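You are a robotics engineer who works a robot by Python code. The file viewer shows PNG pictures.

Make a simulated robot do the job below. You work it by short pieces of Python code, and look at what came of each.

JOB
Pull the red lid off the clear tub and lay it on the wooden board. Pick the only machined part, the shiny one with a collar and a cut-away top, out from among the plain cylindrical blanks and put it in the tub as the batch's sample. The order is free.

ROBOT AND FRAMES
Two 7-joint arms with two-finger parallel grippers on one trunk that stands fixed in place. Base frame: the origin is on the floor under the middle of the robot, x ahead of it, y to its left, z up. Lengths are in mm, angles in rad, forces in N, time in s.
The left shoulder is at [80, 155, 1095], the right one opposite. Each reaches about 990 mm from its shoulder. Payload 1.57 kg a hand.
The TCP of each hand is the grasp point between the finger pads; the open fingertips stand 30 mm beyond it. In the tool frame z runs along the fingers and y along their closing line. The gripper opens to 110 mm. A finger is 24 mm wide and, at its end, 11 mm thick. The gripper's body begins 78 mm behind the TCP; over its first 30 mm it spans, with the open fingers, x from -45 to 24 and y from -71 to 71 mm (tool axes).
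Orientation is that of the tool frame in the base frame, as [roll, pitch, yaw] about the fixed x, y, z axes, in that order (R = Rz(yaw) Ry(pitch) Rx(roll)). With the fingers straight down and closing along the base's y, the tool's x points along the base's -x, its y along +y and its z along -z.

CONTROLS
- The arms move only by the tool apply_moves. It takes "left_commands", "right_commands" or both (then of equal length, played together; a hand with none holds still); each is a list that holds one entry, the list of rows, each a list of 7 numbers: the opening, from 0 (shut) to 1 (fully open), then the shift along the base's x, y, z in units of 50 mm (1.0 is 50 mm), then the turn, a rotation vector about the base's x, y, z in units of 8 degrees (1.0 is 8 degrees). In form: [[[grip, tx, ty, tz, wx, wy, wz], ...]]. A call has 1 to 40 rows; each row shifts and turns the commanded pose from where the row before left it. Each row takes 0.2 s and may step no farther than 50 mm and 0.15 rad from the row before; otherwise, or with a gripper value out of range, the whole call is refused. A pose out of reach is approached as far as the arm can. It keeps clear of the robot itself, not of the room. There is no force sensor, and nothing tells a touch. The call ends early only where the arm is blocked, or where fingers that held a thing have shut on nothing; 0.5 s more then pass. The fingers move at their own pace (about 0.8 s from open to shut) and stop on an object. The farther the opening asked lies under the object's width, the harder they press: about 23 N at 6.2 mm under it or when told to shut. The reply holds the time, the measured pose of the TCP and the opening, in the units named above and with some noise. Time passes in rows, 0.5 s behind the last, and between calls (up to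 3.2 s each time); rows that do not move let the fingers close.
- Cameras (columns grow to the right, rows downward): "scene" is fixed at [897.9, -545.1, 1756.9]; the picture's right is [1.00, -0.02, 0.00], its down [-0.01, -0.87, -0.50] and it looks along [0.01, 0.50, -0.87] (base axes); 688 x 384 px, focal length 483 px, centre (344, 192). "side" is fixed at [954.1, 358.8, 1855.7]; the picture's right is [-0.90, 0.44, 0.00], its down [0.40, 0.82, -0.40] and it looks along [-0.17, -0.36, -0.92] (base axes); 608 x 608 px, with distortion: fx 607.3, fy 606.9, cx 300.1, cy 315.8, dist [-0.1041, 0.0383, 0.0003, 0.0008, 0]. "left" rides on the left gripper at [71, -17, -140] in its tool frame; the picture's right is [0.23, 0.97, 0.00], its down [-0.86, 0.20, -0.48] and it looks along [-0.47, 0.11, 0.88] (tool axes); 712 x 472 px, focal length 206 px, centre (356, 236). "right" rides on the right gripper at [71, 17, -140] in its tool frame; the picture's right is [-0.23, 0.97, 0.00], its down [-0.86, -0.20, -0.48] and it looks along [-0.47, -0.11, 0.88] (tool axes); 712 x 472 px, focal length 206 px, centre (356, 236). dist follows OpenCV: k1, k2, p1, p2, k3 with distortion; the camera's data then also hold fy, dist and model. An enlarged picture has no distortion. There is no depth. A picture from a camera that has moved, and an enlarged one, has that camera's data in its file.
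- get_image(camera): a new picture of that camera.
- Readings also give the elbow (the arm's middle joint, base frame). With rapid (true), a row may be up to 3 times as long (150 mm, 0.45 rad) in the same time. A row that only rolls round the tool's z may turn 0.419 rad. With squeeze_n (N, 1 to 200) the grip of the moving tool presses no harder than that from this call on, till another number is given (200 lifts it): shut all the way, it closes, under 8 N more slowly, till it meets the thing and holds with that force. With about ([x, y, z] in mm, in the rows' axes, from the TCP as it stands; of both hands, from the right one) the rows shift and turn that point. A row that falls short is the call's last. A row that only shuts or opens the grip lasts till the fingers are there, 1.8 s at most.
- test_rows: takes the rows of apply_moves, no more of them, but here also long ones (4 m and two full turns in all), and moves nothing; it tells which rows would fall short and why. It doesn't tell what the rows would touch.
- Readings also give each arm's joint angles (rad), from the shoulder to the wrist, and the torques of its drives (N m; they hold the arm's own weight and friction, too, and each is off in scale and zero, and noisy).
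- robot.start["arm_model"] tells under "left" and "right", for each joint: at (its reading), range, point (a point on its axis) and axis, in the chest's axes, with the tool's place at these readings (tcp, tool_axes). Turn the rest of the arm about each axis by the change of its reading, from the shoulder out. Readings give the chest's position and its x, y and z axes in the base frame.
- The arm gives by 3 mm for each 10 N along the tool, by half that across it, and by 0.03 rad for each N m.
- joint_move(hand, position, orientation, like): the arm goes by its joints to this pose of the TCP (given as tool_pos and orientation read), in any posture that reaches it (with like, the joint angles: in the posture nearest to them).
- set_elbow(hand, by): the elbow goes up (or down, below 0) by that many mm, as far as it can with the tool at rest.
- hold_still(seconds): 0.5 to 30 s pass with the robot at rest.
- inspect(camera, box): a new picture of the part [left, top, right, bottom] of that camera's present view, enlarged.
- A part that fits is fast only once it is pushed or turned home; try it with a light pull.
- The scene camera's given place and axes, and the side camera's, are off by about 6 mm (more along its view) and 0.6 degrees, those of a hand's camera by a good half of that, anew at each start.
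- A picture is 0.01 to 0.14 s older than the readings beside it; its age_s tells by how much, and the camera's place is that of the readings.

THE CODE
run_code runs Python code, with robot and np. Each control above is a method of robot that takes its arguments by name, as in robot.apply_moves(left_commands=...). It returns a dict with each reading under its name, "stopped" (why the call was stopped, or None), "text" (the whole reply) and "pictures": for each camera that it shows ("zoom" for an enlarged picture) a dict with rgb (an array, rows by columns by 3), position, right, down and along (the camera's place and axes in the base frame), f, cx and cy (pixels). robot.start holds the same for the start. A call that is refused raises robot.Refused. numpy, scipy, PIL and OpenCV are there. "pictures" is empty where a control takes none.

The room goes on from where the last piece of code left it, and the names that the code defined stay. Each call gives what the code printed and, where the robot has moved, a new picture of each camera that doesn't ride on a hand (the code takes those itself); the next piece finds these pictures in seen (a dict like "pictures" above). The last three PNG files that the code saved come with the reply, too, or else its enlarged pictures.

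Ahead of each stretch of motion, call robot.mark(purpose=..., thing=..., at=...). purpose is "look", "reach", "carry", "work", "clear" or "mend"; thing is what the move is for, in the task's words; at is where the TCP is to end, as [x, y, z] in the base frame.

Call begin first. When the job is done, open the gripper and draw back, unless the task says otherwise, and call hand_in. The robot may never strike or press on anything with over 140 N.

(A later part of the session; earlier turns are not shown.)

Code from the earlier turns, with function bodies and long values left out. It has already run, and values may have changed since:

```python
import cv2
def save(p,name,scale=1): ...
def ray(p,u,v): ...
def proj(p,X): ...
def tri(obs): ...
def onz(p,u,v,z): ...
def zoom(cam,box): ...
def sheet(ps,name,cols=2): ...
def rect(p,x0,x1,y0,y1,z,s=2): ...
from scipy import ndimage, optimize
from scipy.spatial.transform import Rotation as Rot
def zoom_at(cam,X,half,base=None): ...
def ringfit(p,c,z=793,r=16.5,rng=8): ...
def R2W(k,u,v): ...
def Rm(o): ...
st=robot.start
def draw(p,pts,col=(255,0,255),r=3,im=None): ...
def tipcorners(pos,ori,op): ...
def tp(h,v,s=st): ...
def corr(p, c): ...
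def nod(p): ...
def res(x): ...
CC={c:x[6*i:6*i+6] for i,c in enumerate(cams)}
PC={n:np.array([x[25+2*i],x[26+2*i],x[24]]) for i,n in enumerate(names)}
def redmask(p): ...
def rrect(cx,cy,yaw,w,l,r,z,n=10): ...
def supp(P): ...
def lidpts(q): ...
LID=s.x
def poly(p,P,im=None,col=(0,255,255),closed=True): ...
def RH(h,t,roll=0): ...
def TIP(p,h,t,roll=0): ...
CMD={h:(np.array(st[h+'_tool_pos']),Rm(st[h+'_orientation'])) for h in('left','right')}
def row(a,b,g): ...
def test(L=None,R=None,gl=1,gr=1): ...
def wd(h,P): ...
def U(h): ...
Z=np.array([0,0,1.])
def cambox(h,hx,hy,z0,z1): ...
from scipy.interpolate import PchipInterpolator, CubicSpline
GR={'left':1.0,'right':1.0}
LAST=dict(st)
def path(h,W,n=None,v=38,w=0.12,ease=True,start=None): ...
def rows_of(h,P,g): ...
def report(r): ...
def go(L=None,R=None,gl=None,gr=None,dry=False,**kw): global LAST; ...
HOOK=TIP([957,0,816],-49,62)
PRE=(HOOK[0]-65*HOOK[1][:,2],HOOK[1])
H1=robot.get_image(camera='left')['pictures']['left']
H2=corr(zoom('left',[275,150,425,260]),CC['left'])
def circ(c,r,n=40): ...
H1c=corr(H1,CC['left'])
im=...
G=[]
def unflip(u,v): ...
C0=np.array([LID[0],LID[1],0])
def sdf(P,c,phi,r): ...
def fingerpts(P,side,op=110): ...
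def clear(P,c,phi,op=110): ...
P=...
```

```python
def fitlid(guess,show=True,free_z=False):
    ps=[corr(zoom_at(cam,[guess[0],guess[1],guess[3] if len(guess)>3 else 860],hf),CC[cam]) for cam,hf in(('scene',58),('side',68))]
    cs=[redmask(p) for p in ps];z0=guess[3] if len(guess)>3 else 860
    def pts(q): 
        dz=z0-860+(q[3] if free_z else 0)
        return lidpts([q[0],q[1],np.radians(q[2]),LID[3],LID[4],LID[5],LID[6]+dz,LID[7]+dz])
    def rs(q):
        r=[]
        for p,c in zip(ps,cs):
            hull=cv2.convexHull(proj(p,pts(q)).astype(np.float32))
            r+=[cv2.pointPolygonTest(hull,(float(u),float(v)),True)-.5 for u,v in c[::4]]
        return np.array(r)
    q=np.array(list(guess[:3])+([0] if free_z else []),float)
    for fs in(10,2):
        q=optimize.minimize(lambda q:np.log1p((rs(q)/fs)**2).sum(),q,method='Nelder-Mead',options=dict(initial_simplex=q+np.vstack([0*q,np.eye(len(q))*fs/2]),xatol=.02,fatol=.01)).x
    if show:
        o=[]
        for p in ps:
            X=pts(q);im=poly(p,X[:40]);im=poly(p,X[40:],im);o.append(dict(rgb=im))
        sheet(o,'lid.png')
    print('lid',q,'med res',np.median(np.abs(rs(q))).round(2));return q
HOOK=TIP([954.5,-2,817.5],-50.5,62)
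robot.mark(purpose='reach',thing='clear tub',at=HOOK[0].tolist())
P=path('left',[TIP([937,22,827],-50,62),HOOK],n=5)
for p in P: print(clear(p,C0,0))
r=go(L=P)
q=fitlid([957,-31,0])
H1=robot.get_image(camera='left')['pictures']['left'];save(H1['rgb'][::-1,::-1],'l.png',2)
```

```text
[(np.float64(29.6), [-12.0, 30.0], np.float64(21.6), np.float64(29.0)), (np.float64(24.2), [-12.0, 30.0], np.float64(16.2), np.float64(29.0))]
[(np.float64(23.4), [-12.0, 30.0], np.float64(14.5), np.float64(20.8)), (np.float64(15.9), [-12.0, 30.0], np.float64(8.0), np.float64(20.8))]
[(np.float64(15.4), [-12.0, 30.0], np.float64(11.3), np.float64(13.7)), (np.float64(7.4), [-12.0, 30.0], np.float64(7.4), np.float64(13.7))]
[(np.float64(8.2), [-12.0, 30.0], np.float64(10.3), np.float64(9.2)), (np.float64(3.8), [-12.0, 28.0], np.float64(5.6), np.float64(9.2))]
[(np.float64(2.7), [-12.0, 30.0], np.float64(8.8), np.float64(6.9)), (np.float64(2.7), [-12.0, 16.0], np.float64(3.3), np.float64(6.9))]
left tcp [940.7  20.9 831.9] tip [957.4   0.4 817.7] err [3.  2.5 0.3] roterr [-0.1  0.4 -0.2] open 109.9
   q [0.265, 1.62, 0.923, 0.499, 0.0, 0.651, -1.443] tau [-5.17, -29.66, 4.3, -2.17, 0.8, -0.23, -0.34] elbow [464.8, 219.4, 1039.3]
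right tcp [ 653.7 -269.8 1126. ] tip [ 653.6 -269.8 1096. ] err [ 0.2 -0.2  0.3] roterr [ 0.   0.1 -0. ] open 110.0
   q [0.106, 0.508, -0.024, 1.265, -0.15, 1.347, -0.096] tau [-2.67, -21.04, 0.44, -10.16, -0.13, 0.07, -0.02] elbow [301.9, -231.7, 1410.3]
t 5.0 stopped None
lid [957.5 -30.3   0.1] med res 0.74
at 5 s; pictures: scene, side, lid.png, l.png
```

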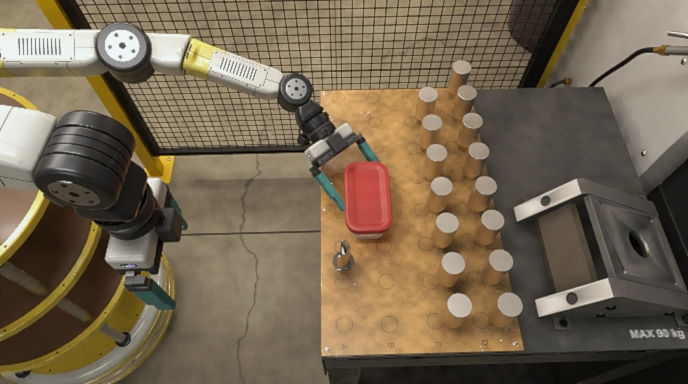

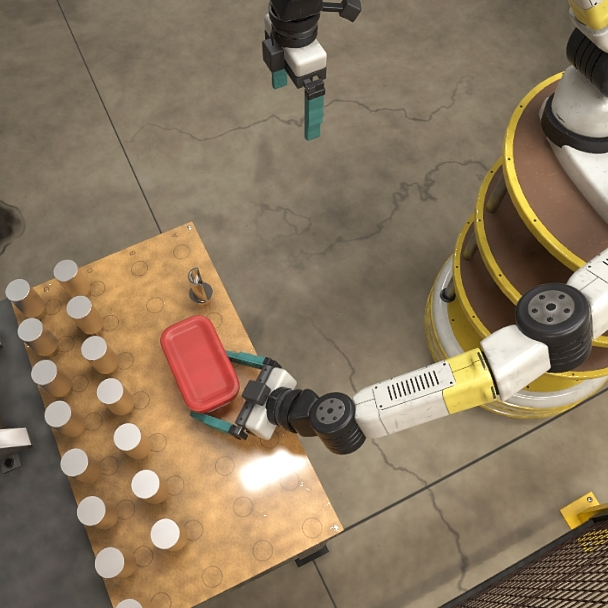

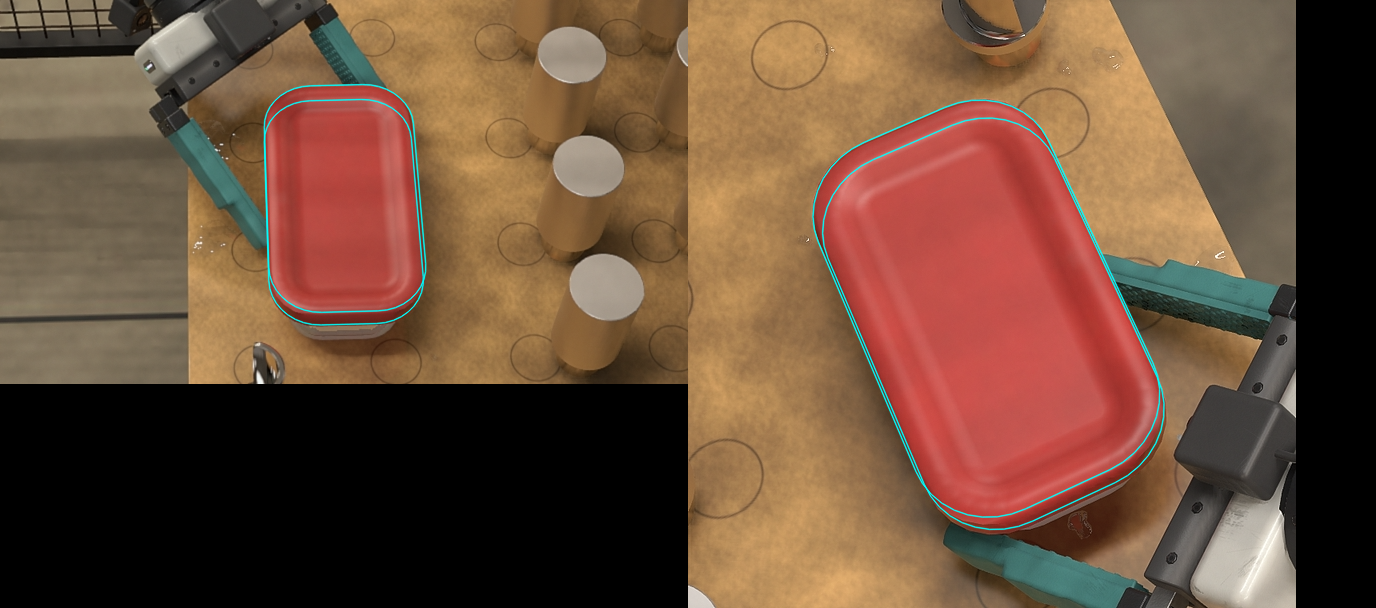

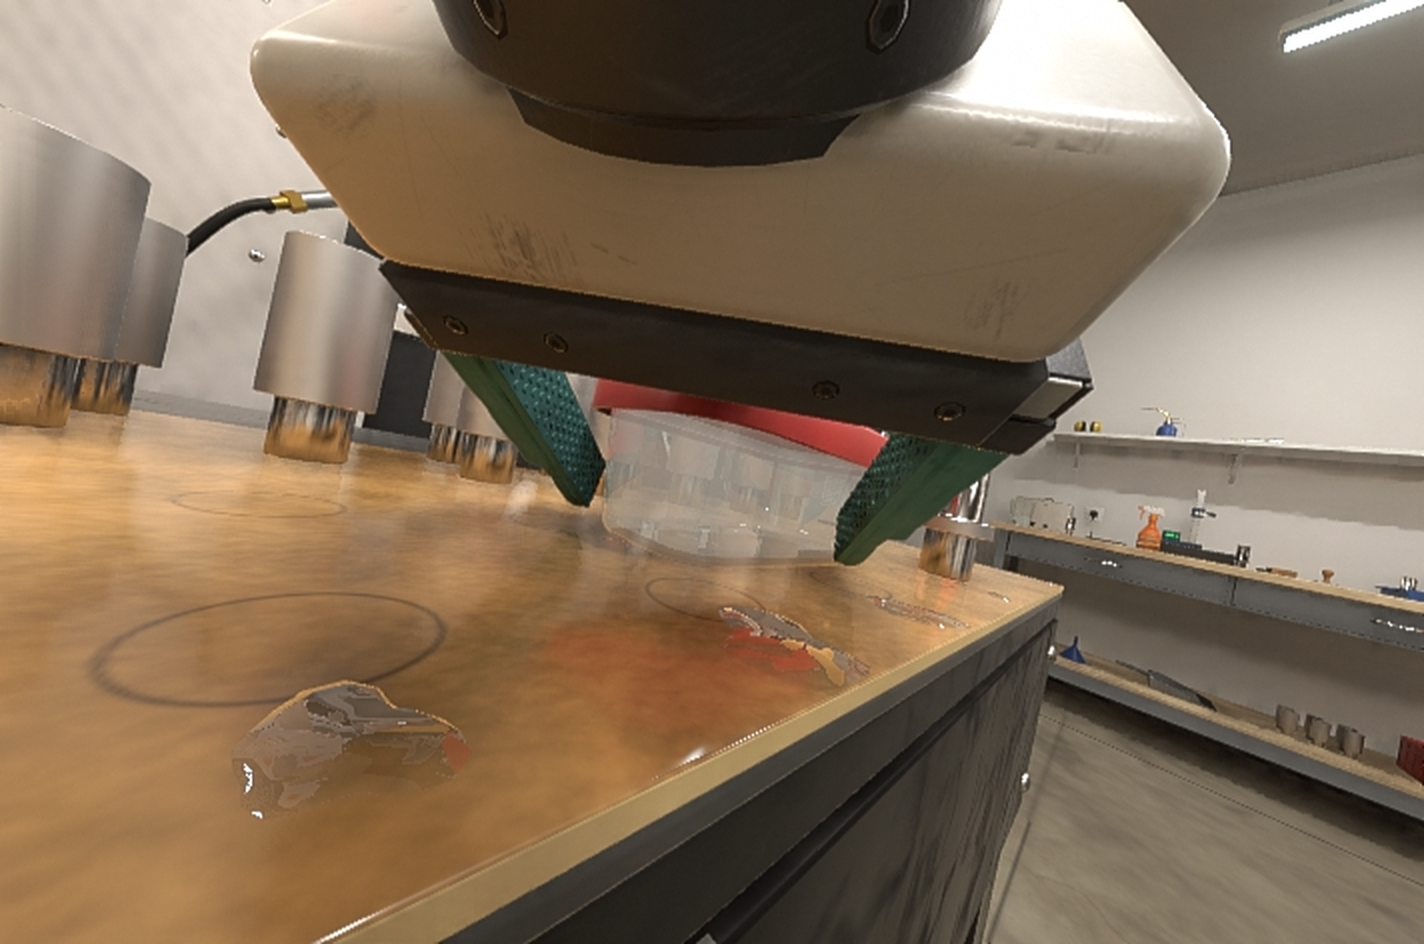

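```python
D1=TIP([896,-1,817.5],-56,64)
robot.mark(purpose='work',thing='clear tub',at=D1[0].tolist())
P=path('left',[D1],n=7)
r=go(L=P)
q=fitlid([935,-38,28])
H1=robot.get_image(camera='left')['pictures']['left'];save(H1['rgb'][::-1,::-1],'l.png',2)
```

```text
left tcp [879.4  22.8 832.3] tip [894.4   0.3 819.2] err [-1.5  1.4  1.6] roterr [-0.2  0.2 -0.2] open 109.9
   q [0.482, 1.532, 0.979, 0.948, -0.002, 0.511, -1.555] tau [-3.74, -27.83, 6.78, 0.41, 0.7, -0.23, -0.32] elbow [444.2, 305.3, 1063.5]
right tcp [ 653.8 -269.7 1126. ] tip [ 653.7 -269.7 1096. ] err [ 0.3 -0.1  0.3] roterr [ 0.   0.1 -0. ] open 110.0
   q [0.106, 0.51, -0.024, 1.265, -0.15, 1.347, -0.096] tau [-2.89, -21.52, 0.38, -9.9, -0.13, -0.01, -0.01] elbow [301.9, -231.7, 1410.3]
t 7.6 stopped None
lid [938.8 -44.3  17.9] med res 1.32
at 8 s; pictures: scene, side, lid.png, l.png
```

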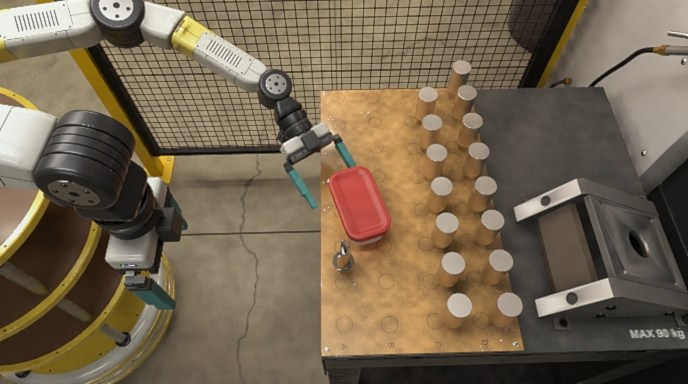

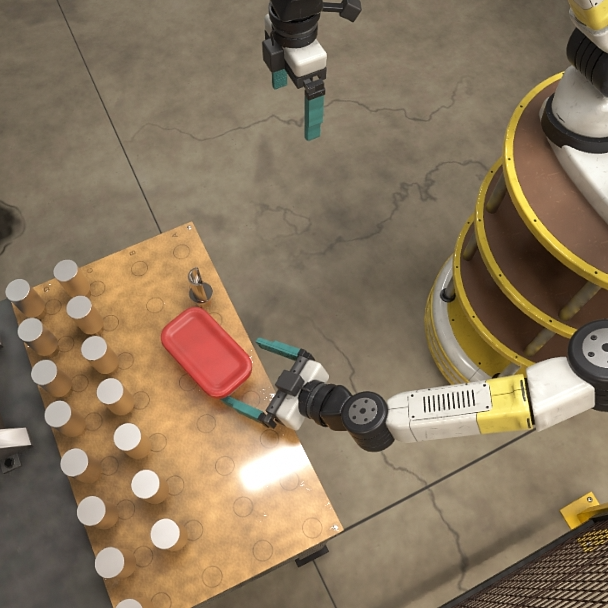

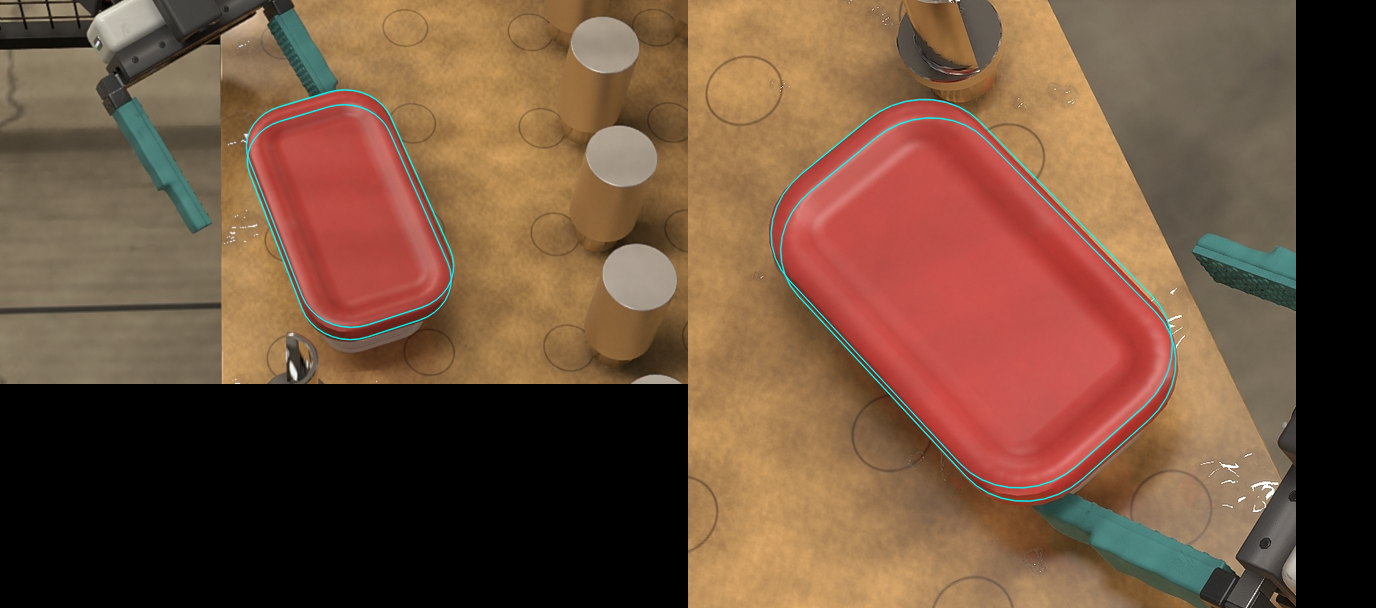

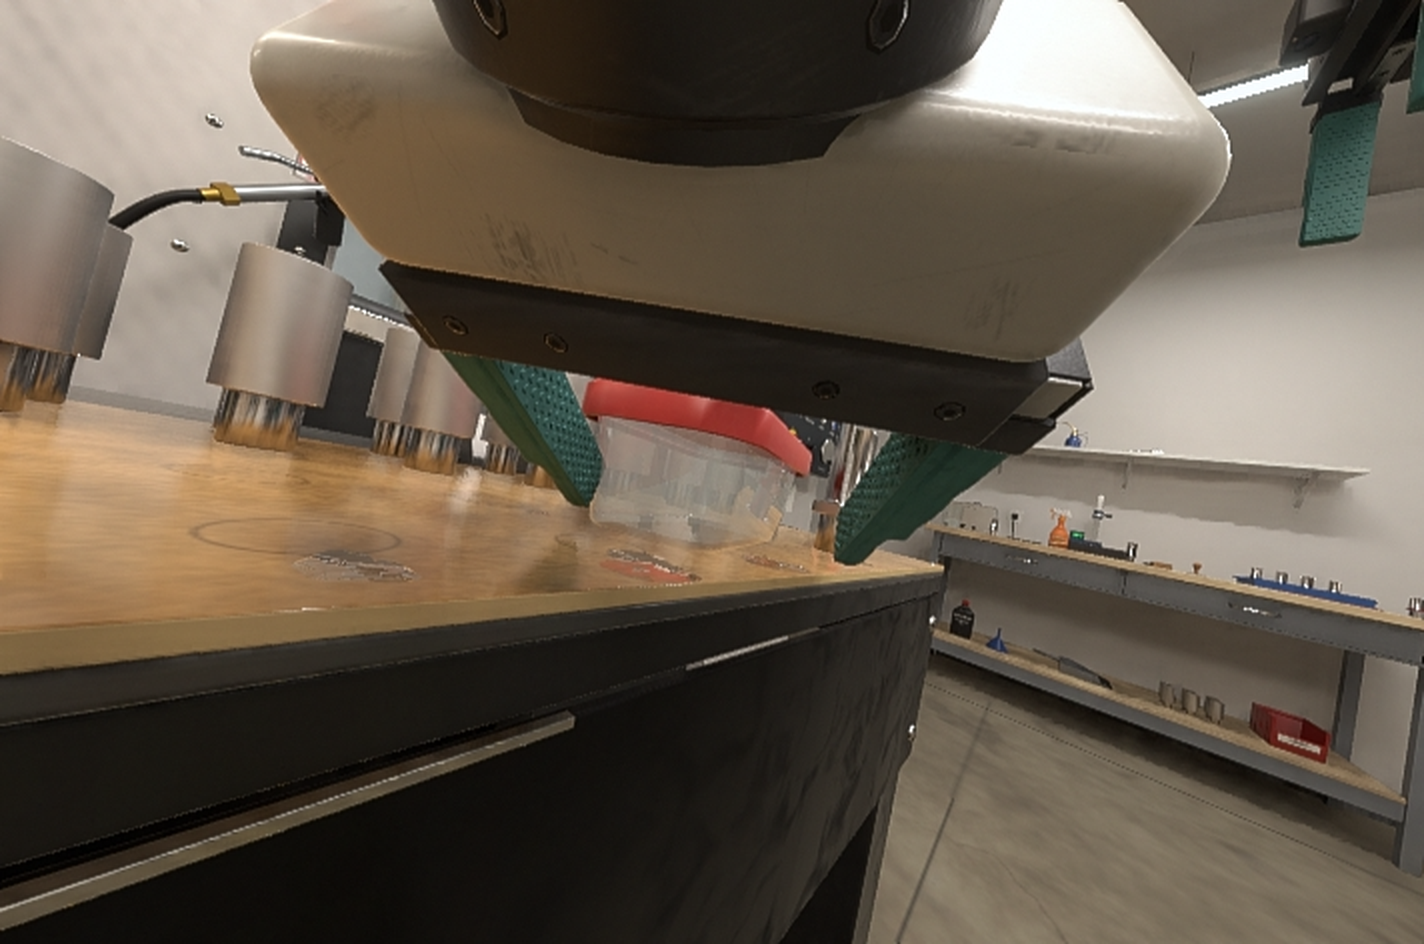

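```python
C1=np.array([q[0],q[1],0]);ph=q[2]
def cl(P,c,ph,op=110): return [(float(a),b[1],float(c_),float(d_)) for a,b,c_,d_ in clear(P,c,ph,op)]
def camp(h,P): return P[0]+P[1]@np.array([71,-17 if h=='left' else 17,-140])
print(cl(CMD['left'],C1,ph))
for xy in([930,-32],[932,-36],[934,-40],[936,-43],[932,-42]):
  for h,t in((-52,76),(-55,76)):
    P=TIP(xy+[817.5],h,t);print(xy,h,wd('left',P),cl(P,C1,ph),camp('left',P))
W=[TIP([917,3,817.5],-55.5,68),TIP([926,-14,817.5],-55,73),TIP([932.5,-38,817.5],-54,76)]
for p in path('left',W,n=8): print((p[0]+30*p[1][:,2]),wd('left',p),cl(p,C1,ph))
```

```text
[(39.8, 30.0, 29.3, 6.7), (-5.3, 30.0, 8.6, 6.7)]
[930, -32] -52 719.6 [(16.1, 30.0, 14.6, 5.9), (-0.9, -2.0, 5.9, 5.9)] [804.5 101.1 789.7]
[930, -32] -55 730.6 [(17.2, 30.0, 14.6, 5.9), (0.5, -4.0, 5.9, 5.9)] [811.6 107.4 789.7]
[932, -36] -52 721.4 [(15.4, 30.0, 14.4, 5.9), (-1.9, -6.0, 4.9, 5.9)] [806.5  97.1 789.7]
[932, -36] -55 732.3 [(16.5, 30.0, 14.2, 5.9), (-0.3, -8.0, 4.9, 5.9)] [813.6 103.4 789.7]
[934, -40] -52 723.2 [(14.7, 30.0, 14.1, 5.9), (-2.9, -10.0, 3.9, 5.9)] [808.5  93.1 789.7]
[934, -40] -55 734.1 [(15.8, 30.0, 14.1, 5.9), (-1.1, -12.0, 3.9, 5.9)] [815.6  99.4 789.7]
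[936, -43] -52 725.1 [(13.8, 30.0, 13.6, 5.9), (-3.3, -14.0, 3.3, 5.9)] [810.5  90.1 789.7]
[936, -43] -55 735.9 [(14.8, 30.0, 13.6, 5.9), (-1.2, -16.0, 3.1, 5.9)] [817.6  96.4 789.7]
[932, -42] -52 721.3 [(17.3, 30.0, 15.1, 5.9), (-5.7, -10.0, 3.4, 5.9)] [806.5  91.1 789.7]
[932, -42] -55 732.1 [(18.3, 30.0, 15.1, 5.9), (-3.8, -12.0, 3.4, 5.9)] [813.6  97.4 789.7]
[904.    1.7 817.5] 706.4 [(31.3, 30.0, 21.4, 6.6), (0.9, 30.0, 9.0, 6.6)]
[912.2   2.9 817.5] 713.9 [(23.1, 30.0, 16.4, 6.5), (7.2, 30.0, 10.4, 6.5)]
[918.5   2.6 817.5] 719.5 [(17.3, 30.0, 13.3, 6.3), (11.8, 30.0, 11.3, 6.3)]
[922.5  -3.9 817.5] 723.0 [(15.4, 30.0, 12.6, 6.2), (11.2, 22.0, 10.5, 6.2)]
[925.8 -13.4 817.5] 725.5 [(15.3, 30.0, 12.8, 6.0), (8.1, 14.0, 8.7, 6.0)]
[928.7 -22.1 817.5] 727.4 [(15.2, 30.0, 13.4, 5.9), (5.1, 6.0, 6.9, 6.0)]
[930.8 -30.5 817.5] 728.4 [(15.6, 30.0, 13.8, 5.9), (1.7, -2.0, 5.7, 5.9)]
[932.5 -38.  817.5] 729.0 [(16.3, 30.0, 14.4, 5.9), (-1.6, -10.0, 4.4, 5.9)]
at 8 s; pictures: none, as the robot has not moved
```

```python
W=[TIP([915,2,817],-55.5,68),TIP([927,-14,817],-55,73),TIP([934,-39,817],-54,77),TIP([899,-46,817],-54,78)]
robot.mark(purpose='work',thing='clear tub',at=W[-1][0].tolist())
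P=path('left',W[:3],n=6);P=P+path('left',W[3:],n=5,start=P[-1])
r=go(L=P)
q=fitlid([923,-52,35])
H1=robot.get_image(camera='left')['pictures']['left'];save(H1['rgb'][::-1,::-1],'l.png',2)
```

```text
left tcp [880.4 -22.5 823.1] tip [897.7 -46.2 816.8] err [-1.4 -0.2 -0.1] roterr [0.  0.3 0.2] open 109.9
   q [0.52, 1.751, 1.229, 0.956, 0.063, 0.429, -1.848] tau [-4.31, -26.17, 7.06, 2.36, 0.5, 0.32, -0.36] elbow [431.1, 299.3, 987.2]
right tcp [ 653.8 -269.7 1126.1] tip [ 653.7 -269.7 1096.1] err [ 0.3 -0.1  0.4] roterr [ 0.   0.1 -0. ] open 110.0
   q [0.106, 0.51, -0.024, 1.264, -0.15, 1.349, -0.096] tau [-2.96, -21.12, 0.39, -9.83, -0.21, -0.06, 0.02] elbow [301.9, -231.7, 1410.3]
t 10.1 stopped None
lid [922.4 -56.1  33. ] med res 1.89
at 10 s; pictures: scene, side, lid.png, l.png
```

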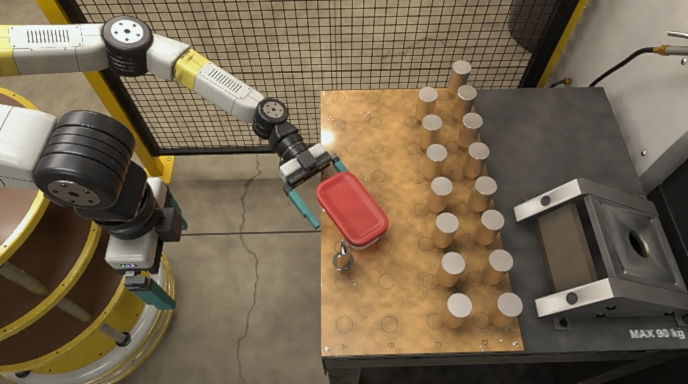

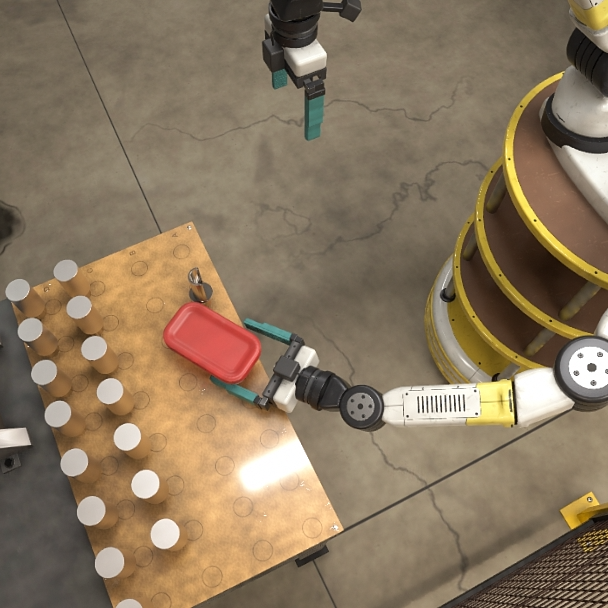

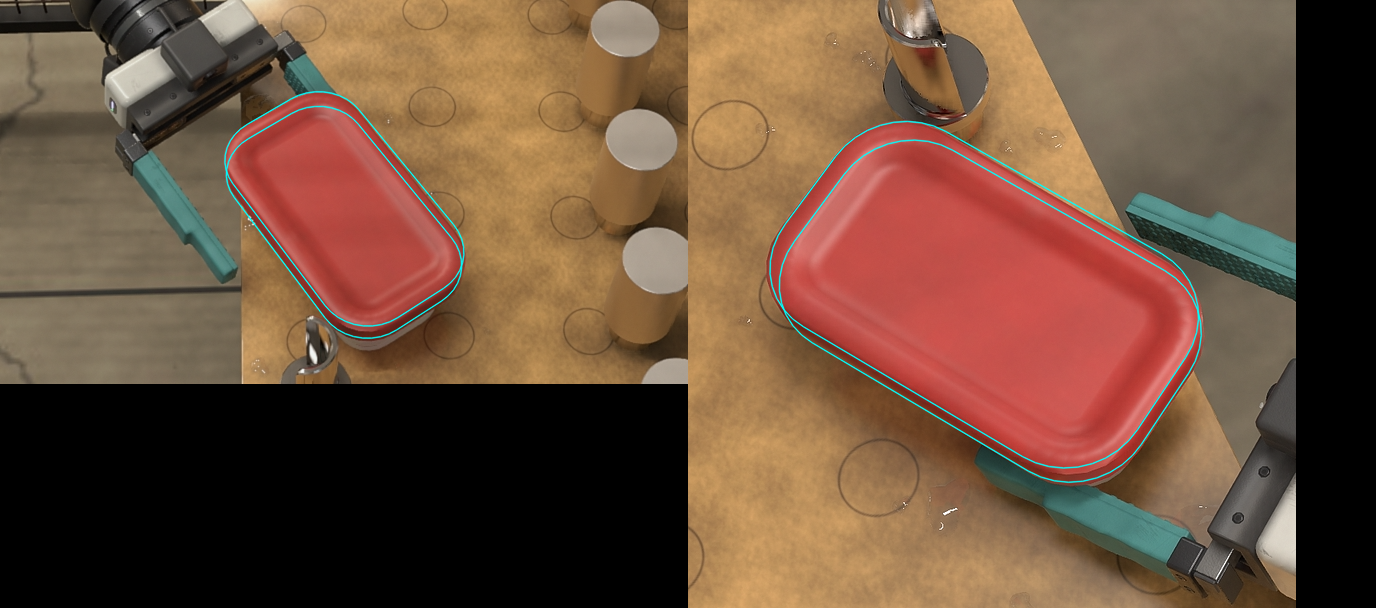

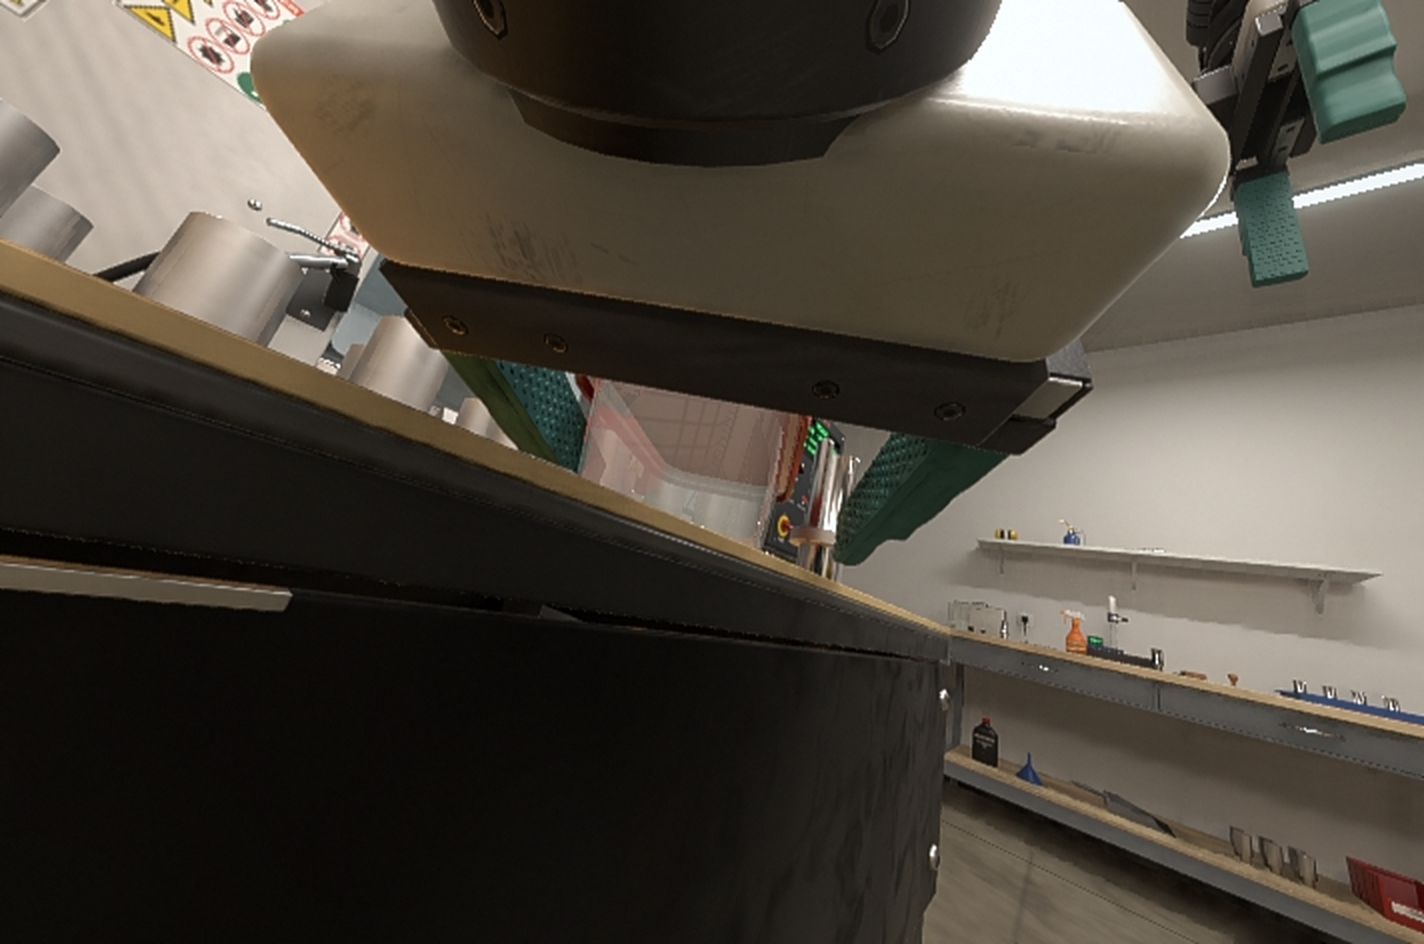

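```python
C2=np.array([q[0],q[1],0]);hd=q[2]-90
GL=TIP(C2-8*U(hd)+818*Z,hd,80)
print(wd('left',GL),cl(GL,C2,q[2]),cl(GL,C2,q[2],82))
robot.mark(purpose='reach',thing='clear tub',at=GL[0].tolist())
P=path('left',[GL],n=3)+[GL]
r=go(L=P,gl=[1,1,0.9,0.55])
q=fitlid([923,-56,33])
```

```text
729.4 [(14.9, -16.0, 9.4, 6.2), (14.9, -16.0, 9.4, 6.2)] [(0.9, -16.0, 7.0, 6.2), (0.9, -16.0, 7.0, 6.2)]
left tcp [901.8 -24.  824.5] tip [917.8 -48.8 819.3] err [-0.2  0.6  1.3] roterr [-0.1  0.2 -0.2] open 78.1
   q [0.396, 1.794, 1.264, 0.663, 0.07, 0.654, -1.864] tau [-3.82, -25.89, 4.88, 2.06, 0.56, 0.18, -0.42] elbow [445.4, 246.0, 979.5]
right tcp [ 653.7 -269.9 1126. ] tip [ 653.6 -269.9 1096. ] err [ 0.2 -0.3  0.3] roterr [ 0.   0.1 -0. ] open 110.0
   q [0.106, 0.51, -0.024, 1.264, -0.15, 1.347, -0.096] tau [-2.99, -20.84, 0.43, -10.06, -0.16, 0.0, -0.01] elbow [301.9, -231.7, 1410.3]
t 11.8 stopped None
lid [922.4 -56.1  33. ] med res 1.99
at 12 s; pictures: scene, side, lid.png
```

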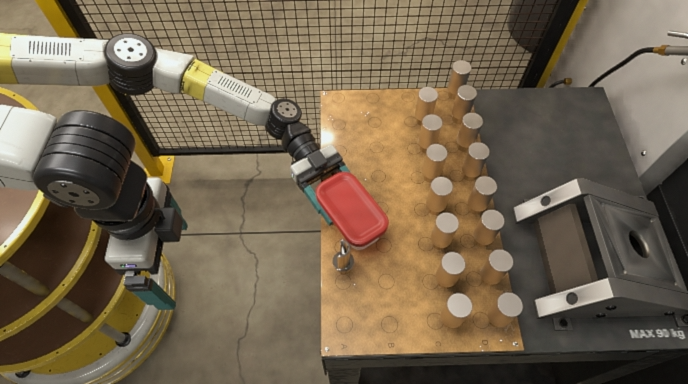

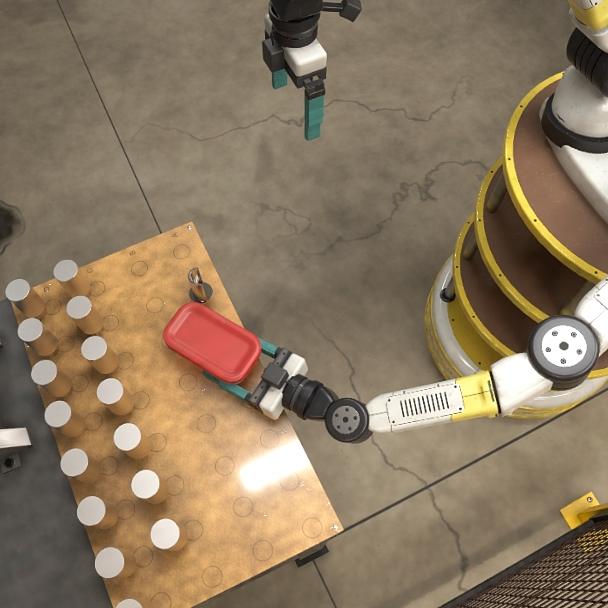

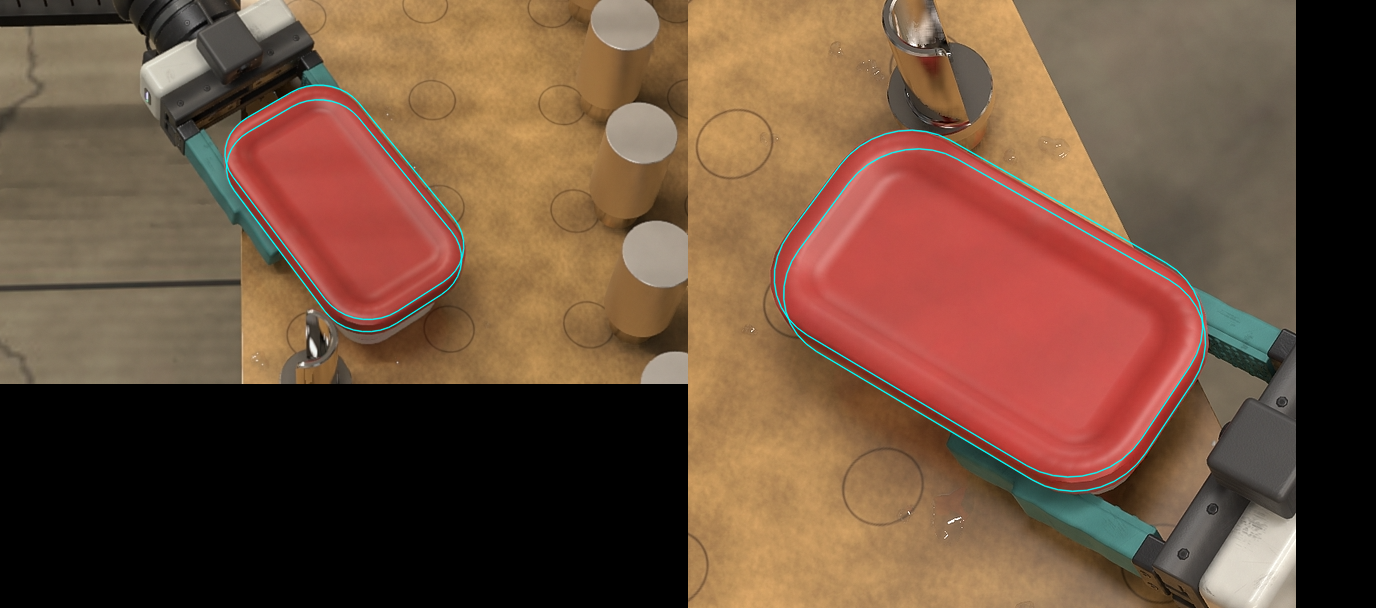

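```python
C3=np.array([932,-42,0.]);h3=-25
L3=TIP(C3-8*U(h3)+819*Z,h3,80)
R3=TIP(C3+0*U(h3)+858.5*Z,h3,42);R2=(R3[0]-50*R3[1][:,2],R3[1])
def handpts(h,P,op=110):
    g=[[x,s*(op/2+y),z] for s in(-1,1) for x in(-12,0,12) for z in np.arange(30,-79,-4.) for y in(0,11 if z>2 else 16)]
    g+=[[x,y,z] for x in(-24,0,24) for y in np.linspace(-71,71,15) for z in(-78,-95,-110,-135)]
    g+=[[x,y,z] for x in(-35,-50) for y in(-20,0,20) for z in(-92,-115,-140)]
    g+=[[71+a,(-17 if h=='left' else 17)+b,-148+c] for a in(-14,18) for b in(-14,14) for c in(-16,14)]
    g+=[[40*np.cos(t),40*np.sin(t),z] for t in np.linspace(0,6.28,12) for z in(-150,-180,-210,-243,-280)]
    return P[0]+np.array(g)@P[1].T
PART=np.array([902.8,-166.7,0])
def partcl(X,c=None):
    c=PART if c is None else c
    return round(float(np.hypot(np.maximum(np.linalg.norm(X[:,:2]-c[:2],axis=1)-23,0),np.maximum(X[:,2]-900,0)).min()),1)
from scipy.spatial.distance import cdist
PR=path('right',[R2],n=14);PL=path('left',[L3],n=8);PL+=[L3]*(len(PR)-len(PL))
for a,b in zip(PL,PR): print(partcl(handpts('right',b)),round(cdist(handpts('left',a,78),handpts('right',b)).min()),wd('right',b),end=' | ')
robot.mark(purpose='reach',thing='red lid',at=R3[0].tolist())
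r=go(L=PL,R=PR)
q=fitlid([932,-42,65])
H1=robot.get_image(camera='right')['pictures']['right'];save(H1['rgb'][::-1,::-1],'r.png',2)
```

```text
273.6 315 641.6 | 254.0 289 637.3 | 232.4 260 633.1 | 209.0 229 629.2 | 184.1 193 626.2 | 159.7 158 625.0 | 138.7 127 626.2 | 117.0 93 630.4 | 90.9 69 637.2 | 70.7 61 646.1 | 56.2 60 656.1 | 48.9 60 666.5 | 49.1 58 677.0 | 55.2 50 687.8 | left tcp [897.3 -26.1 826.5] tip [924.  -38.7 821.3] err [-0.7  0.   2.3] roterr [ 0.1 -0.2 -0.3] open 78.2
   q [0.571, 2.026, 1.574, 1.265, -0.077, -0.325, -2.028] tau [-3.36, -22.67, 7.74, 7.57, -0.41, 0.46, -0.37] elbow [398.0, 282.2, 901.0]
right tcp [880.4 -21.  918.4] tip [898.6 -29.5 896.1] err [-3.1 -1.6  0.4] roterr [-0.  -0.1  0. ] open 110.0
   q [-0.538, 1.171, -0.518, 1.052, -0.396, 0.522, 1.121] tau [-4.54, -27.7, -4.57, -9.37, -0.63, -0.49, 0.04] elbow [411.0, -1.6, 1244.9]
t 15.7 stopped None
lid [933.2 -41.5  64.5] med res 2.09
at 16 s; pictures: scene, side, lid.png, r.png
```

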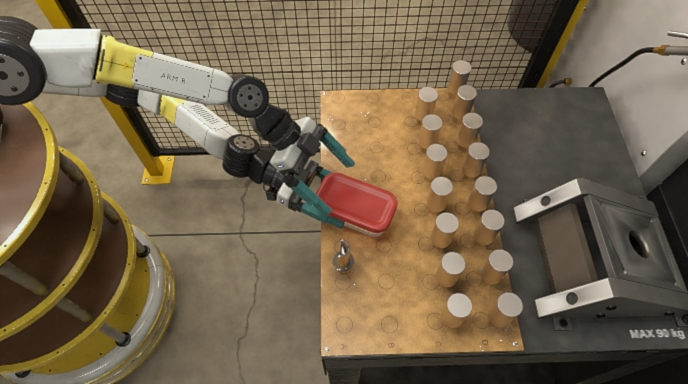

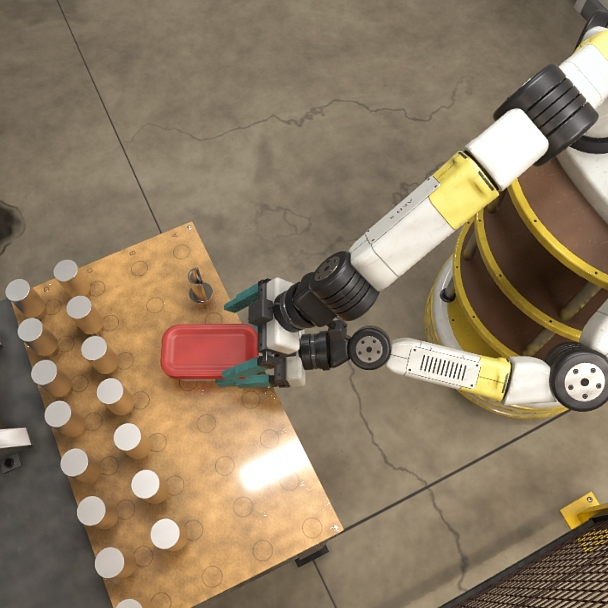

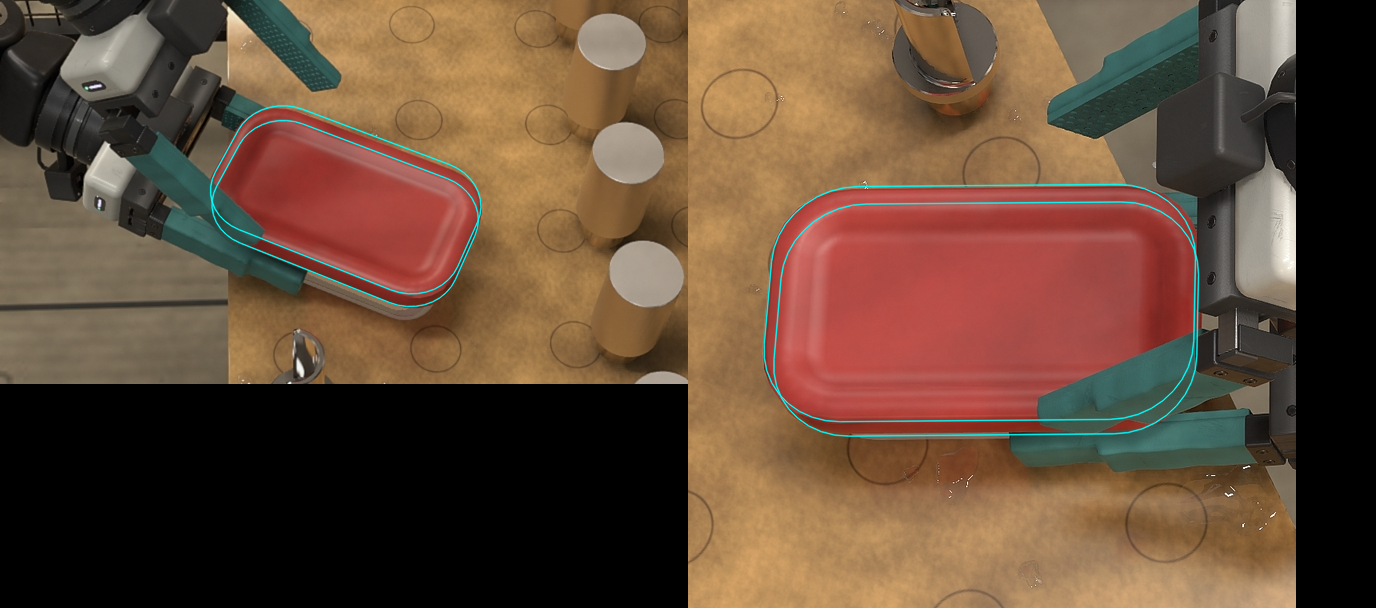

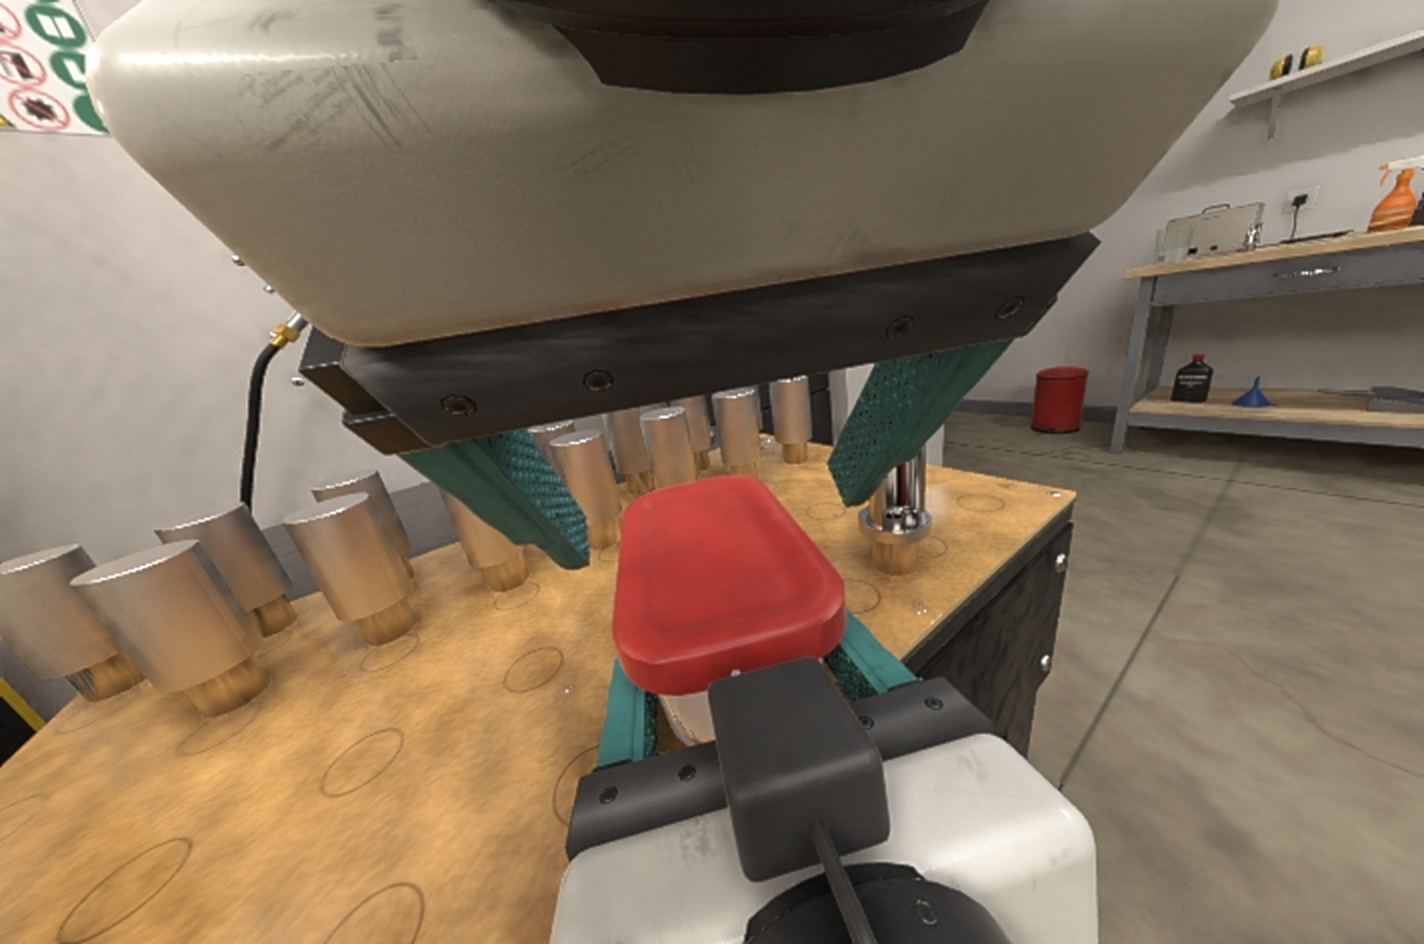

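```python
H2=corr(zoom('right',[250,100,460,280]),CC['right'])
X=lidpts([q[0],q[1],np.radians(q[2]),LID[3],LID[4],LID[5],853,870])
im=poly(H2,X[:40]);im=poly(H2,X[40:],im)
im=draw(H2,tipcorners(LAST['right_tool_pos'],LAST['right_orientation'],110),im=im)
im=draw(H2,tipcorners(R3[0],Rot.from_matrix(R3[1]).as_euler('xyz'),110),im=im,col=(0,255,0))
for n in PC: im=poly(H2,circ(PC[n]+[0,0,1],16.2),im,(255,0,255)) if PC[n][1]<100 else im
save(im[::-1,::-1],'r.png',2)
q2=fitlid([933,-41.5,64.5],free_z=True)
G=[]
for cam in('scene','side'):
    p=corr(zoom_at(cam,[900,-30,890],50),CC[cam]);G.append(dict(rgb=draw(p,np.vstack([tipcorners(LAST[h+'_tool_pos'],LAST[h+'_orientation'],LAST[h+'_opening']) for h in('left','right')]))))
sheet(G,'g.png')
print(cdist(handpts('left',L3,78),handpts('right',R3)).min())
```

```text
lid [933.3 -41.9  64.5  -1.4] med res 1.91
19.553567873633526
at 16 s; pictures: r.png, lid.png, g.png
```

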